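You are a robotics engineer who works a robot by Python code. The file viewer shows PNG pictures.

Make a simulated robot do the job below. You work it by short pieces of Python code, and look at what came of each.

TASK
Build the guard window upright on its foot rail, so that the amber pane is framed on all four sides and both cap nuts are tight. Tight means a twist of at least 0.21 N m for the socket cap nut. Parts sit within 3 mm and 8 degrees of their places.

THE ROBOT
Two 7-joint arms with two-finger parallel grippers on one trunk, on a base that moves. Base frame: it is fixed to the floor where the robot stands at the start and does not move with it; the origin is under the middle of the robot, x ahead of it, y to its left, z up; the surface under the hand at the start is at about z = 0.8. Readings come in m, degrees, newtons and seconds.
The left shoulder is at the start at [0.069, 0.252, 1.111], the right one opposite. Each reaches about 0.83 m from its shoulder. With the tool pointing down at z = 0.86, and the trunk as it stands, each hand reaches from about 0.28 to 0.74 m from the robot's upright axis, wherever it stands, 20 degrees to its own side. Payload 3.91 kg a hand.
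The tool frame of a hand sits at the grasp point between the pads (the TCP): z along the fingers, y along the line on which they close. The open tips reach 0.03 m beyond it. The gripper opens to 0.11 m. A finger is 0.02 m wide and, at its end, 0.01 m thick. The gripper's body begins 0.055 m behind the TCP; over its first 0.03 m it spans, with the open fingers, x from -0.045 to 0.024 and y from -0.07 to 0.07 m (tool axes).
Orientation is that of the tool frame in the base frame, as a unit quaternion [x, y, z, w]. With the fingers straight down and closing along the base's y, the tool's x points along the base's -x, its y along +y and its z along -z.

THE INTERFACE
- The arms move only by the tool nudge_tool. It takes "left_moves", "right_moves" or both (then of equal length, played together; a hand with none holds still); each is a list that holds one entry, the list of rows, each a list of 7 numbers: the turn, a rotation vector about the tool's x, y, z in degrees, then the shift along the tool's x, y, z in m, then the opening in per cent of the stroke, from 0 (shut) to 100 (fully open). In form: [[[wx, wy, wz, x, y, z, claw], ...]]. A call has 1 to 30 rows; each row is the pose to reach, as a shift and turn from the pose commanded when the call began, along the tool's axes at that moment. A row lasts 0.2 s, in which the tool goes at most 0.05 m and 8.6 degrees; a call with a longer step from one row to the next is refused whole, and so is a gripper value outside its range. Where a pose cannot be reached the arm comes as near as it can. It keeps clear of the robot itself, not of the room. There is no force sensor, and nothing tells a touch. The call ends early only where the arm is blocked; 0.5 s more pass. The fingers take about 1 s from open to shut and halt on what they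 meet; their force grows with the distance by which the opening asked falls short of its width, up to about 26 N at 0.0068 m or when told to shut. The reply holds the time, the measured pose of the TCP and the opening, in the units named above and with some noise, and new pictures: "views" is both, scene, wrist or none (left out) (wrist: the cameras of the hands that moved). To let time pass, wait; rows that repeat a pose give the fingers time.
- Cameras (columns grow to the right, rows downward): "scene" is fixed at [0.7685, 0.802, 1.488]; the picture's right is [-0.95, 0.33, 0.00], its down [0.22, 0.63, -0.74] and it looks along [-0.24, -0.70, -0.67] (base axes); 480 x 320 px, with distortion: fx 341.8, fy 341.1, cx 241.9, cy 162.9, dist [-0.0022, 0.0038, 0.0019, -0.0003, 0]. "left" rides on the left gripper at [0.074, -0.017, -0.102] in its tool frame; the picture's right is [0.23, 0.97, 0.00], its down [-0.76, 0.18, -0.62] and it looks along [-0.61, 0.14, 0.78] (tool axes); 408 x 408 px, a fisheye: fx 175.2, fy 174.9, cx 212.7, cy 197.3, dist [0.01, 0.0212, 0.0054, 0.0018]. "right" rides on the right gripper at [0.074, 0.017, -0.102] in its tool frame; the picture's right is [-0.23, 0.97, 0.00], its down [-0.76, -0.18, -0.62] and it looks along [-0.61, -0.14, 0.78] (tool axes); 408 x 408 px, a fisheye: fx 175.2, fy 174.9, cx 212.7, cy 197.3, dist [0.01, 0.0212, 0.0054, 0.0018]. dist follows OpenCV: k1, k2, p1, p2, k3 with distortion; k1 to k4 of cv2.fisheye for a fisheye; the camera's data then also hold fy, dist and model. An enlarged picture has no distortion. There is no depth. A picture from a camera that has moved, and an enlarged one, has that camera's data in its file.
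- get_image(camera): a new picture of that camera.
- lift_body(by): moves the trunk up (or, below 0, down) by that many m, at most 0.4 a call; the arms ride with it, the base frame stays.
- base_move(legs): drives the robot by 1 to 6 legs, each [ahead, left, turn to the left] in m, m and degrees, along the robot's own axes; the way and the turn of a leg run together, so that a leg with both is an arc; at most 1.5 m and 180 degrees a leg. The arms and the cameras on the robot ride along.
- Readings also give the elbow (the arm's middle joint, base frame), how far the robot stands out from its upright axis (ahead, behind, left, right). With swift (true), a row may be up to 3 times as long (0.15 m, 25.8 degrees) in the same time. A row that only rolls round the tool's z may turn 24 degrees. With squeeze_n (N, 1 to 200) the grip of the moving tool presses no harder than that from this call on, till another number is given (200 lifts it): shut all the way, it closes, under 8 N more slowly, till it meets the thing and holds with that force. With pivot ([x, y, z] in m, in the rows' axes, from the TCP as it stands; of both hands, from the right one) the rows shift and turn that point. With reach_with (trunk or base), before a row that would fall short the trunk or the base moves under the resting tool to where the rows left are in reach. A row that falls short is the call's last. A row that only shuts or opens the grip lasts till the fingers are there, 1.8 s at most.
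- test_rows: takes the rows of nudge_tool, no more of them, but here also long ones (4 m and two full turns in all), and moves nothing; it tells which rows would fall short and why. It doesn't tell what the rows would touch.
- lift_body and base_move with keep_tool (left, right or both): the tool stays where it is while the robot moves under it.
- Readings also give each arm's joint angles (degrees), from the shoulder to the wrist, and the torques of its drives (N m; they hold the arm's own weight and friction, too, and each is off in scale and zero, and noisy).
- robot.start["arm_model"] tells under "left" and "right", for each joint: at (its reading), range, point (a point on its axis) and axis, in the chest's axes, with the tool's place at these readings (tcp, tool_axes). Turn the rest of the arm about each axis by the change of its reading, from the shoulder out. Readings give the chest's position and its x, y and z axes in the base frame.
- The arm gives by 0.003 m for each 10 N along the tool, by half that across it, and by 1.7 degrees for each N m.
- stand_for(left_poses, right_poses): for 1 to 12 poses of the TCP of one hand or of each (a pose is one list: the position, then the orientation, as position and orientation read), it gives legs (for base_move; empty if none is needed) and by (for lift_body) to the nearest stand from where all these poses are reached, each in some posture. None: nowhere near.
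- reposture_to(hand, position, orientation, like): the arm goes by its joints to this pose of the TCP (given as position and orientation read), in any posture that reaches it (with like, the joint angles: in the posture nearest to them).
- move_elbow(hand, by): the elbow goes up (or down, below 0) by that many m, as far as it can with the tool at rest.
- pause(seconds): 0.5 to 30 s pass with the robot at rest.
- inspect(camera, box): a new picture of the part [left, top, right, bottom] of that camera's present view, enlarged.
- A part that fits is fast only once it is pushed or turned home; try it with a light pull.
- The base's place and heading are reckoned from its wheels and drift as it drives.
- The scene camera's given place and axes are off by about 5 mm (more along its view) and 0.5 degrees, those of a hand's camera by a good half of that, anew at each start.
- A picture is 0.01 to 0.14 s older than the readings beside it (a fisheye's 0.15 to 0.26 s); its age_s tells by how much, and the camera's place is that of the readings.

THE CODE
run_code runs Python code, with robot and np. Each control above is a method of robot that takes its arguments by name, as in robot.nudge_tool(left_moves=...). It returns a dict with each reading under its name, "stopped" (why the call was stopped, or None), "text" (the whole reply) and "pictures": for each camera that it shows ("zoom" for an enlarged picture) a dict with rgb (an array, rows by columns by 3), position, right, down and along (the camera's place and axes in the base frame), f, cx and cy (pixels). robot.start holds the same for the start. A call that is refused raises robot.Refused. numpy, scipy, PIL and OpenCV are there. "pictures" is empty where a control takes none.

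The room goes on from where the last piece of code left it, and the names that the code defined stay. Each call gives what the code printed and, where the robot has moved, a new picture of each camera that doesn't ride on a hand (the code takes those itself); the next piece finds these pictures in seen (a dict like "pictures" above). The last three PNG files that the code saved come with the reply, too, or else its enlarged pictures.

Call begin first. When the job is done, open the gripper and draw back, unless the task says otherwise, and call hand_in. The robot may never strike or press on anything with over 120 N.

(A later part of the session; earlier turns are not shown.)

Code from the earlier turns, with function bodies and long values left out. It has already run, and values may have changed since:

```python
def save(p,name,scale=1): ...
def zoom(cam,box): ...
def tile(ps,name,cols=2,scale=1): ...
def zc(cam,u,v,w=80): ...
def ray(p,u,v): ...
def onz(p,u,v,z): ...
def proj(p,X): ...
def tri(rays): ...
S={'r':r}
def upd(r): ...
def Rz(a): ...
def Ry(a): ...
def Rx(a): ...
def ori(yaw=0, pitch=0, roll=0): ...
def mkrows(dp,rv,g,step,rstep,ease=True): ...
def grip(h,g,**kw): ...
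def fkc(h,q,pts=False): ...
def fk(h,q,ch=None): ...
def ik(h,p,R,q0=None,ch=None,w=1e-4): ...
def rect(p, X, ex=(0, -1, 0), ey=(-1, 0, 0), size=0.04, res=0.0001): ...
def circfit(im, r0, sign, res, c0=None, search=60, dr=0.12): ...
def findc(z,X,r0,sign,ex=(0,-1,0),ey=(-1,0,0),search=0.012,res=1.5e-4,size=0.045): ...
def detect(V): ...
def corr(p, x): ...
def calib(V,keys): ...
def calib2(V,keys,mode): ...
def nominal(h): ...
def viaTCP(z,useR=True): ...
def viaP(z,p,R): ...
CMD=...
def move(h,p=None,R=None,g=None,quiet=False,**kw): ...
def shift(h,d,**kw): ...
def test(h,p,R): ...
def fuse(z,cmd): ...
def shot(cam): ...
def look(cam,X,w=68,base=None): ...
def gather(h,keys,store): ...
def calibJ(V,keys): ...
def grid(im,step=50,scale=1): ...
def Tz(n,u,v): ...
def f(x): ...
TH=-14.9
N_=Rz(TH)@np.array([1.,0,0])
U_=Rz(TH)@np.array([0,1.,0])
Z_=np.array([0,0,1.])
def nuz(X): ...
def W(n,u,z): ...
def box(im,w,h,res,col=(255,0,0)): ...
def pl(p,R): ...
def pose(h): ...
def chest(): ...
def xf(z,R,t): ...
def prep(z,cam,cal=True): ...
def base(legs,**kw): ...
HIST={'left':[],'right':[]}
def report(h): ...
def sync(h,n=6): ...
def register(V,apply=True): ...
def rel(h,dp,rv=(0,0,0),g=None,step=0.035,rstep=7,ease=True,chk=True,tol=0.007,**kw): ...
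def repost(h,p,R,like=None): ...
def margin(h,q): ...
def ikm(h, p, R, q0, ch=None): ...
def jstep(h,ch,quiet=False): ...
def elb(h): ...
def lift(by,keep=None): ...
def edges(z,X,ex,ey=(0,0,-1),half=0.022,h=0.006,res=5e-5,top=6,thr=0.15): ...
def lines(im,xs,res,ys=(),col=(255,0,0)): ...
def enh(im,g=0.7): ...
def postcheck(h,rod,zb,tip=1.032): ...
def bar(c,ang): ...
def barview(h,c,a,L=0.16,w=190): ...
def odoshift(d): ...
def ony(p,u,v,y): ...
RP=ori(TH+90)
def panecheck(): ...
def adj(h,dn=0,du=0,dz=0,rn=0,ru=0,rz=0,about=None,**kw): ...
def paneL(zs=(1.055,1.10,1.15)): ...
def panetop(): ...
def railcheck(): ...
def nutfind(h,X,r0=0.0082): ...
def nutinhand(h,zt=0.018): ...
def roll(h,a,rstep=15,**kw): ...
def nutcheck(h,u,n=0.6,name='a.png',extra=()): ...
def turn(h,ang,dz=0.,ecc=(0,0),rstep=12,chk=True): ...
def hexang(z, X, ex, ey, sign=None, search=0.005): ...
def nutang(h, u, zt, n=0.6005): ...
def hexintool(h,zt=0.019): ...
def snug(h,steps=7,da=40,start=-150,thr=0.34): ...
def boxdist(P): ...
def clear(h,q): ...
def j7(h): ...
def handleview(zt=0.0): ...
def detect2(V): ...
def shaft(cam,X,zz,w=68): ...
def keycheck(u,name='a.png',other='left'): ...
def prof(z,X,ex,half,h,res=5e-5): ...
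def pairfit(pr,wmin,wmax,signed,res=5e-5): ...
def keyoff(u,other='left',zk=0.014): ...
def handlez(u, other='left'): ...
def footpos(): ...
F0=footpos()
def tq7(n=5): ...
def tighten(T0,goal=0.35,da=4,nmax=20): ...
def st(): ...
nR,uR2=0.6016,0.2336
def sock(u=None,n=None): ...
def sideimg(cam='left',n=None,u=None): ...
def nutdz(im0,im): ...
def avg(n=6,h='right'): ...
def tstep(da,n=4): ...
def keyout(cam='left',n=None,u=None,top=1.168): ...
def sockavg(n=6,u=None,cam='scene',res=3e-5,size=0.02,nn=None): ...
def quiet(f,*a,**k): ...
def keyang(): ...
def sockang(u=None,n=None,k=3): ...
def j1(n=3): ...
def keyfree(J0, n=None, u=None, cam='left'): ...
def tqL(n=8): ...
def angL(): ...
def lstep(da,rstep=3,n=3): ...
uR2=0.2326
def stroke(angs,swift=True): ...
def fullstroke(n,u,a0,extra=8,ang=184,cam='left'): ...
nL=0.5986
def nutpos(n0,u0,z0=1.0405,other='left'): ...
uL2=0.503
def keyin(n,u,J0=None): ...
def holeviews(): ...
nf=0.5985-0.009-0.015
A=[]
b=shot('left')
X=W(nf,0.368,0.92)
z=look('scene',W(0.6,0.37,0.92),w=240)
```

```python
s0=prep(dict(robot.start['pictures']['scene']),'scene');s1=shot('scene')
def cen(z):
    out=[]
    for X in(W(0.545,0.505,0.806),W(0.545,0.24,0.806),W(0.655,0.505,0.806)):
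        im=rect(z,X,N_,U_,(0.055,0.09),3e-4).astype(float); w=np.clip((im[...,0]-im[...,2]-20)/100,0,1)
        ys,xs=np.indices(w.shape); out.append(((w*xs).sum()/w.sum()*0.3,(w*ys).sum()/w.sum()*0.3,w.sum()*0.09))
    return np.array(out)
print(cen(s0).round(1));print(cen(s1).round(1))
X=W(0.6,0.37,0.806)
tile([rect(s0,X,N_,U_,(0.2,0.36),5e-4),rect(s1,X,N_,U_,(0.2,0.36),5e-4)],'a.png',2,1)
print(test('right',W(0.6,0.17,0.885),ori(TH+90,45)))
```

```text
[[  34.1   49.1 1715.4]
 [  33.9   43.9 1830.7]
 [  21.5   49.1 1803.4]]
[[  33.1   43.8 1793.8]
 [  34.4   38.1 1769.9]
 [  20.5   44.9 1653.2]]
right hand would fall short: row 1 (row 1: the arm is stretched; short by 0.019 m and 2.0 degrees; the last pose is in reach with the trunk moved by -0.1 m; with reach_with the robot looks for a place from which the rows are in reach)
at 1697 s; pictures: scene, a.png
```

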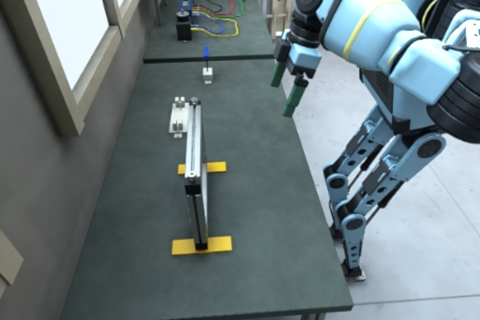

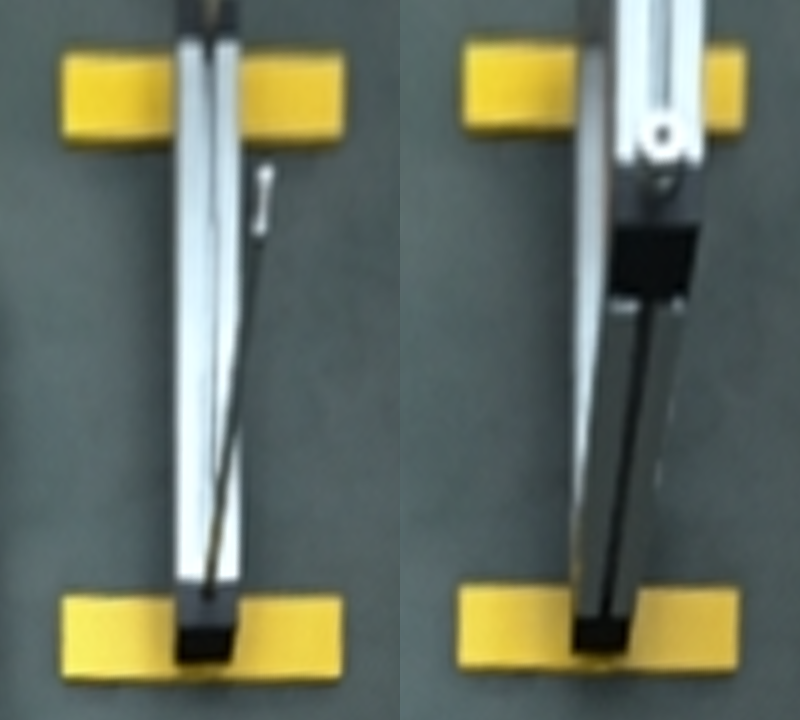

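```python
move('left',W(0.38,0.30,1.13),ori(TH-10,14),step=0.025)
r=base([[0.085,0,0]])
for h in CMD: CMD[h]=(CMD[h][0]+HIST[h][-1][:3]*0.8,CMD[h][1]);HIST[h]=[]
RQ=ori(TH+90,45)
print(test('right',W(0.593,0.19,0.885),RQ))
move('right',W(0.53,-0.05,1.06),ori(TH+90,25),g=0,step=0.025);print(elb('right'))
move('right',W(0.585,0.10,0.96),RQ,step=0.02);print(elb('right'))
upd(robot.pause(seconds=0.5));b=shot('right');tile([b['rgb'],shot('left')['rgb']],'a.png',2,1.4)
```

```text
left nuz [0.38 0.3  1.13] meas-cmd mm [ 0.3 -2.5 -1.7] deg [ 0.28 -0.22  0.38] w 0.1101 q [110.9, 60.6, -79.5, 131.6, -89.8, 93.5, -117.8]
[0.007, 0.0663, -16.5] -> [0.0922, 0.0418, -16.3] stands out [0.452, 0.28, 0.594, 0.61]
left nuz [0.4681 0.3003 1.13  ] meas-cmd mm [-2.6 -3.9 -1.7] deg [ 0.16 -0.11  0.17] w 0.1101 q [110.9, 60.6, -79.5, 131.6, -89.8, 93.4, -117.7]
right nuz [ 0.4608 -0.2562  1.1501] meas-cmd mm [-4.5 -1.9 -0.2] deg [-0.02  0.16 -0.11] w 0.1094 q [121.5, 65.5, -89.3, 119.2, 104.1, -100.7, -36.2]
every row is in reach
right nuz [ 0.53 -0.05  1.06] meas-cmd mm [-0.7 -2.3 -0.3] deg [-0.17  0.38  0.06] w 0.0 q [104.2, 41.8, -88.6, 106.9, 101.4, -68.9, -27.9]
[ 0.3695 -0.3923  1.2265]
right nuz [0.585 0.1   0.96 ] meas-cmd mm [-1.4 -1.9 -2.4] deg [-0.12  0.1   0.01] w 0.0 q [85.9, 20.7, -85.7, 81.8, 101.4, -48.1, -42.0]
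[ 0.4048 -0.2878  1.1257]
at 1708 s; pictures: scene, a.png
```

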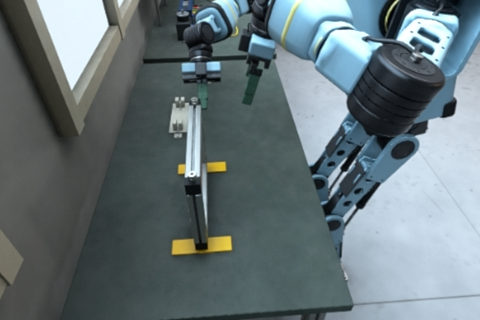

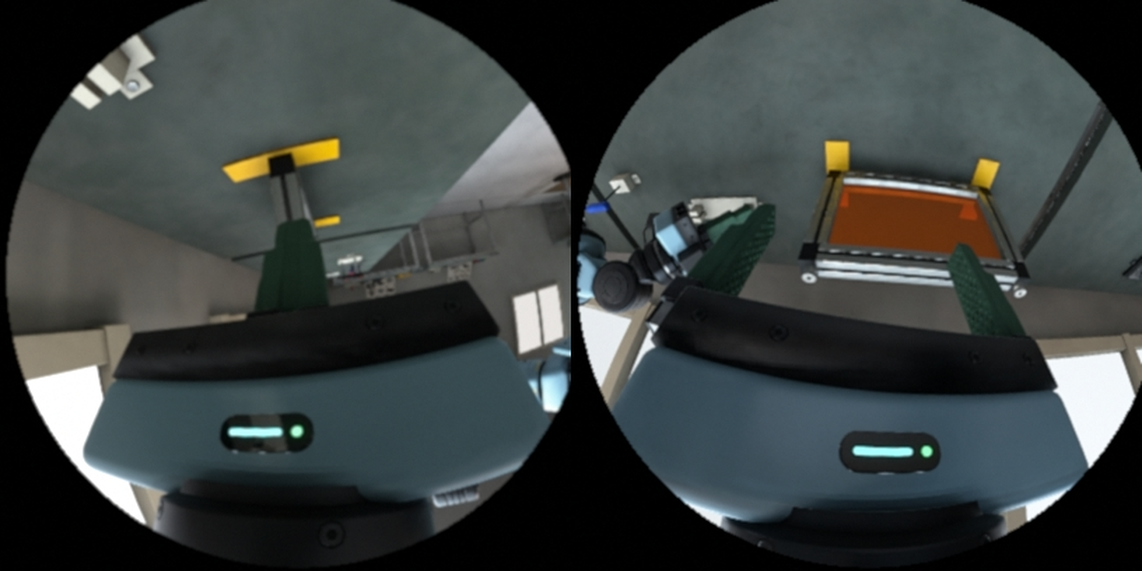

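```python
X=W(0.595,0.228,0.806);z=look('right',X,w=120,base=b)
im=rect(z,X,N_,-U_,(0.18,0.09),2e-4)
m=(im[...,0].astype(int)-im[...,2]>70);ys,xs=np.nonzero(m)
print('n range',0.595+(np.percentile(xs,[0.3,99.7])-450)*2e-4)
for cols in (slice(130,300),slice(600,770)):
    yy=np.nonzero(m[:,cols].mean(1)>0.5)[0];print('u range',0.228-(np.array([yy.max(),yy.min()])-225)*2e-4)
tile([lines(im,[0],2e-4,[0])],'a.png',1,1)
```

```text
n range [0.5306 0.6694]
u range [0.2058 0.2506]
u range [0.2058 0.2506]
at 1708 s; pictures: a.png
```

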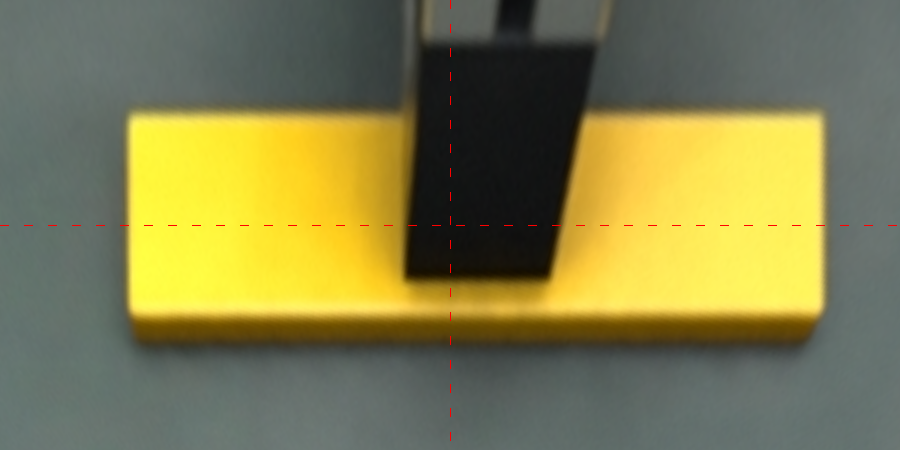

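```python
move('right',W(0.6015,0.16,0.90),RQ,step=0.012);move('right',W(0.6015,0.182,0.885),RQ,step=0.006)
print(nuz(pose('right')[0]))
for k in range(16):
    d=footpos()-F0; du=d[:2,1].mean(); print('tcp',nuz(pose('right')[0]),'feet',d.round(1).tolist())
    if du>-0.8 or np.abs(d[:,0]).max()>2.5: break
    quiet(adj,'right',du=float(min(2.0,max(0.8,-du*0.6))),step=0.001,quiet=True);upd(robot.pause(seconds=0.5))
```

```text
right nuz [0.6015 0.16   0.9   ] meas-cmd mm [-3.3 -0.8 -2.3] deg [-0.12  0.1   0.01] w 0.0 q [81.0, 7.8, -86.3, 64.2, 101.6, -45.7, -49.7]
right nuz [0.6015 0.182  0.885 ] meas-cmd mm [-1.6 -2.3 -2.8] deg [-0.15  0.12 -0.05] w 0.0 q [79.4, 3.1, -85.8, 58.1, 101.4, -45.4, -51.9]
[0.5999 0.1797 0.8822]
tcp [0.5999 0.1797 0.8822] feet [[-0.4, -4.9], [0.2, -5.4], [-0.4, -4.5]]
tcp [0.5993 0.1812 0.8837] feet [[-0.4, -4.9], [0.2, -5.4], [-0.4, -4.5]]
tcp [0.6004 0.1846 0.8815] feet [[-0.4, -4.9], [0.2, -5.4], [-0.4, -4.5]]
tcp [0.599  0.1863 0.8828] feet [[-0.4, -4.9], [0.2, -5.4], [-0.4, -4.5]]
tcp [0.5987 0.1875 0.883 ] feet [[-0.4, -4.9], [0.2, -5.4], [-0.4, -4.5]]
tcp [0.5999 0.1894 0.8815] feet [[-0.4, -4.3], [0.4, -4.8], [-0.4, -3.9]]
tcp [0.6008 0.1898 0.8833] feet [[-0.4, -2.2], [0.7, -2.7], [-0.4, -1.5]]
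tcp [0.6014 0.1896 0.8849] feet [[-0.4, -1.5], [0.7, -1.9], [-0.4, -0.8]]
tcp [0.5997 0.1921 0.8824] feet [[-0.4, -0.8], [0.7, -1.1], [-0.4, -0.1]]
tcp [0.6005 0.1917 0.8841] feet [[-0.4, 0.3], [0.7, -0.2], [-0.4, 1.0]]
at 1725 s; pictures: scene, 4591_zoom.png, 4593_zoom.png, 4595_zoom.png
```

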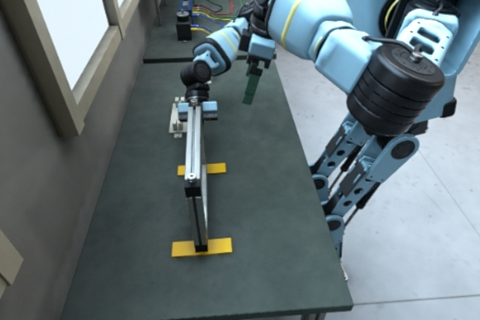

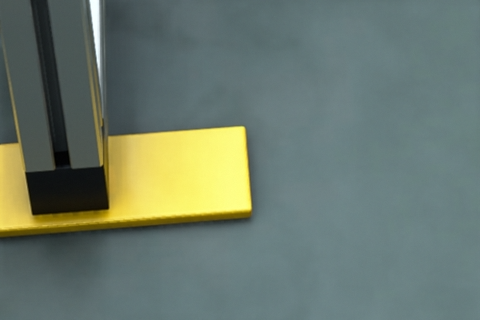

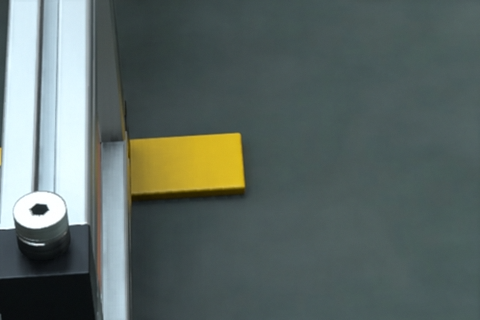

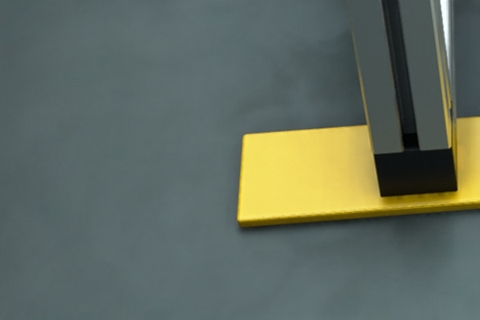

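```python
move('right',W(0.6015,0.16,0.90),RQ,step=0.008);move('right',W(0.585,0.10,0.96),RQ,step=0.02)
move('right',W(0.53,-0.05,1.06),ori(TH+90,25),step=0.025);move('right',W(0.47,-0.2,1.14),RP,g=100,step=0.025)
r=base([[-0.10,0,0]])
for h in CMD: CMD[h]=(CMD[h][0]+HIST[h][-1][:3]*0.8,CMD[h][1]);HIST[h]=[]
move('left',W(0.39,0.365,1.13),ori(TH,15),step=0.025);upd(robot.pause(seconds=3))
print(footpos()-F0); print((cen(shot('scene'))-cen(s0))[:,:2].round(1))
for (u,n) in((0.238,nR),(0.508,nL)): sockang(u,n,k=5)
b=shot('left');X=W(nf,0.373,0.92);z=look('left',X,w=170,base=b)
tile([rect(z,X,-U_,-Z_,(0.38,0.32),5e-4),look('scene',W(0.6,0.0,0.86),w=200)['rgb']],'a.png',2,1)
print(S['r']['left_gripper_width'],S['r']['right_gripper_width'])
```

```text
right nuz [0.6015 0.16   0.9   ] meas-cmd mm [-4.2 -3.  -0.5] deg [-0.12  0.1   0.01] w 0.0 q [80.8, 7.8, -86.3, 64.3, 101.5, -45.6, -49.6]
right nuz [0.585 0.1   0.96 ] meas-cmd mm [-2.7 -1.3 -2.1] deg [-0.12  0.1   0.01] w 0.0 q [86.3, 20.8, -86.0, 82.2, 101.3, -47.8, -41.7]
right nuz [ 0.53 -0.05  1.06] meas-cmd mm [-2.2 -2.1 -1.8] deg [-0.29  0.04 -0.02] w 0.0 q [103.9, 41.9, -88.7, 107.3, 100.9, -68.8, -27.6]
right nuz [ 0.47 -0.2   1.14] meas-cmd mm [-1.8 -0.5 -0.2] deg [-0.18  0.14 -0.16] w 0.1093 q [119.2, 56.4, -89.5, 118.5, 103.4, -97.4, -27.9]
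[0.0925, 0.0417, -16.3] -> [-0.001, 0.0706, -16.4] stands out [0.463, 0.28, 0.594, 0.578]
left nuz [0.3683 0.2996 1.1286] meas-cmd mm [-2.9 -1.2  0.6] deg [ 0.06 -0.11  0.14] w 0.1101 q [110.5, 60.6, -79.8, 131.5, -90.1, 93.2, -117.8]
right nuz [ 0.3714 -0.1976  1.14  ] meas-cmd mm [-3.4 -1.4 -0.8] deg [-0.18  0.14 -0.22] w 0.1093 q [119.2, 56.4, -89.5, 118.5, 103.5, -97.5, -27.9]
left nuz [0.39  0.365 1.13 ] meas-cmd mm [-0.5  0.2 -0.3] deg [-0.11  0.15  0.17] w 0.1101 q [109.0, 68.7, -78.9, 126.6, -92.2, 93.6, -121.2]
[[-0.4011  0.2999]
 [ 0.6298 -0.0304]
 [-0.3932  0.9825]]
[[-1.   0. ]
 [ 0.9 -0.3]
 [-0.7  1.4]]
socket angles [33.6 35.3 35.9 35.9 33.6] [0.602  0.2407 1.0405]
socket angles [40.5 38.8 39.6 39.3 39.3] [0.5982 0.5101 1.0405]
0.1101 0.1093
at 1741 s; pictures: scene, a.png
```

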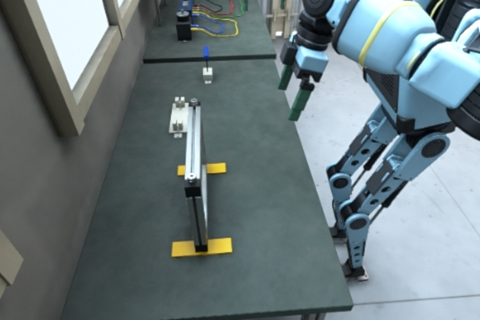

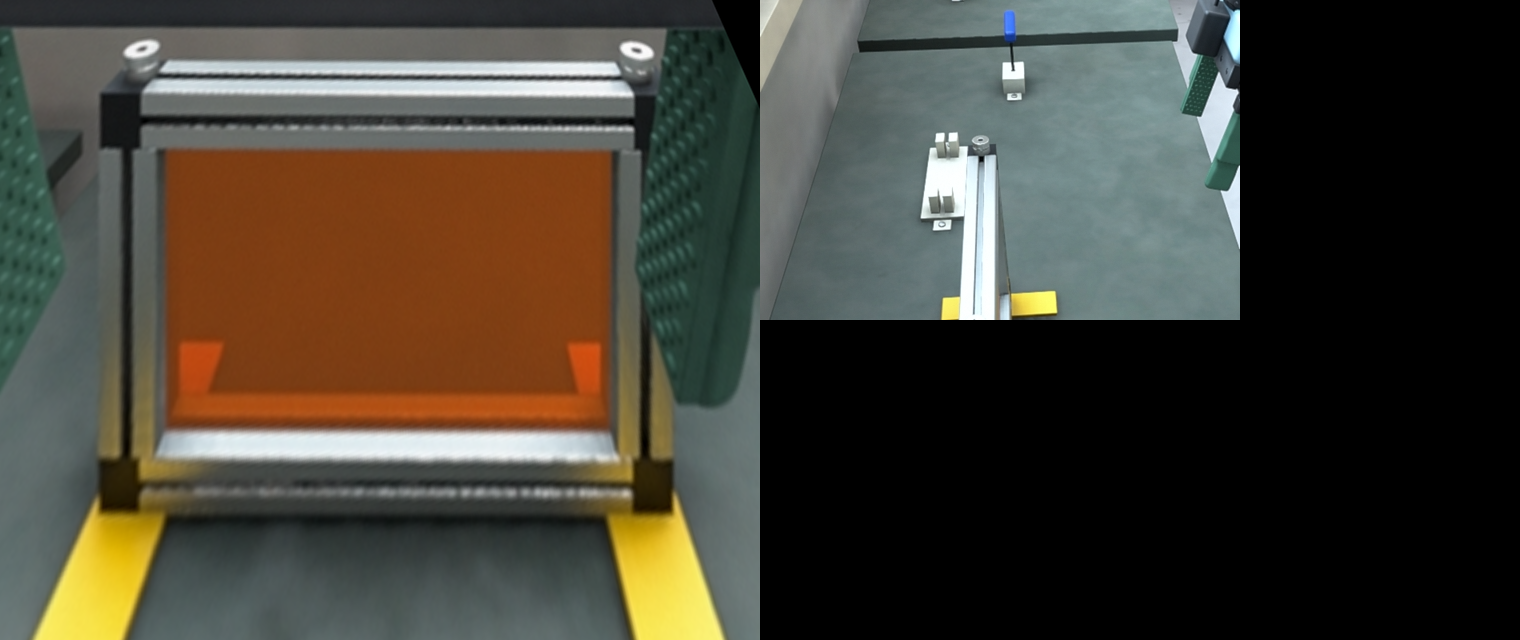

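Request:
hand_in()

```text
Handed in.
```

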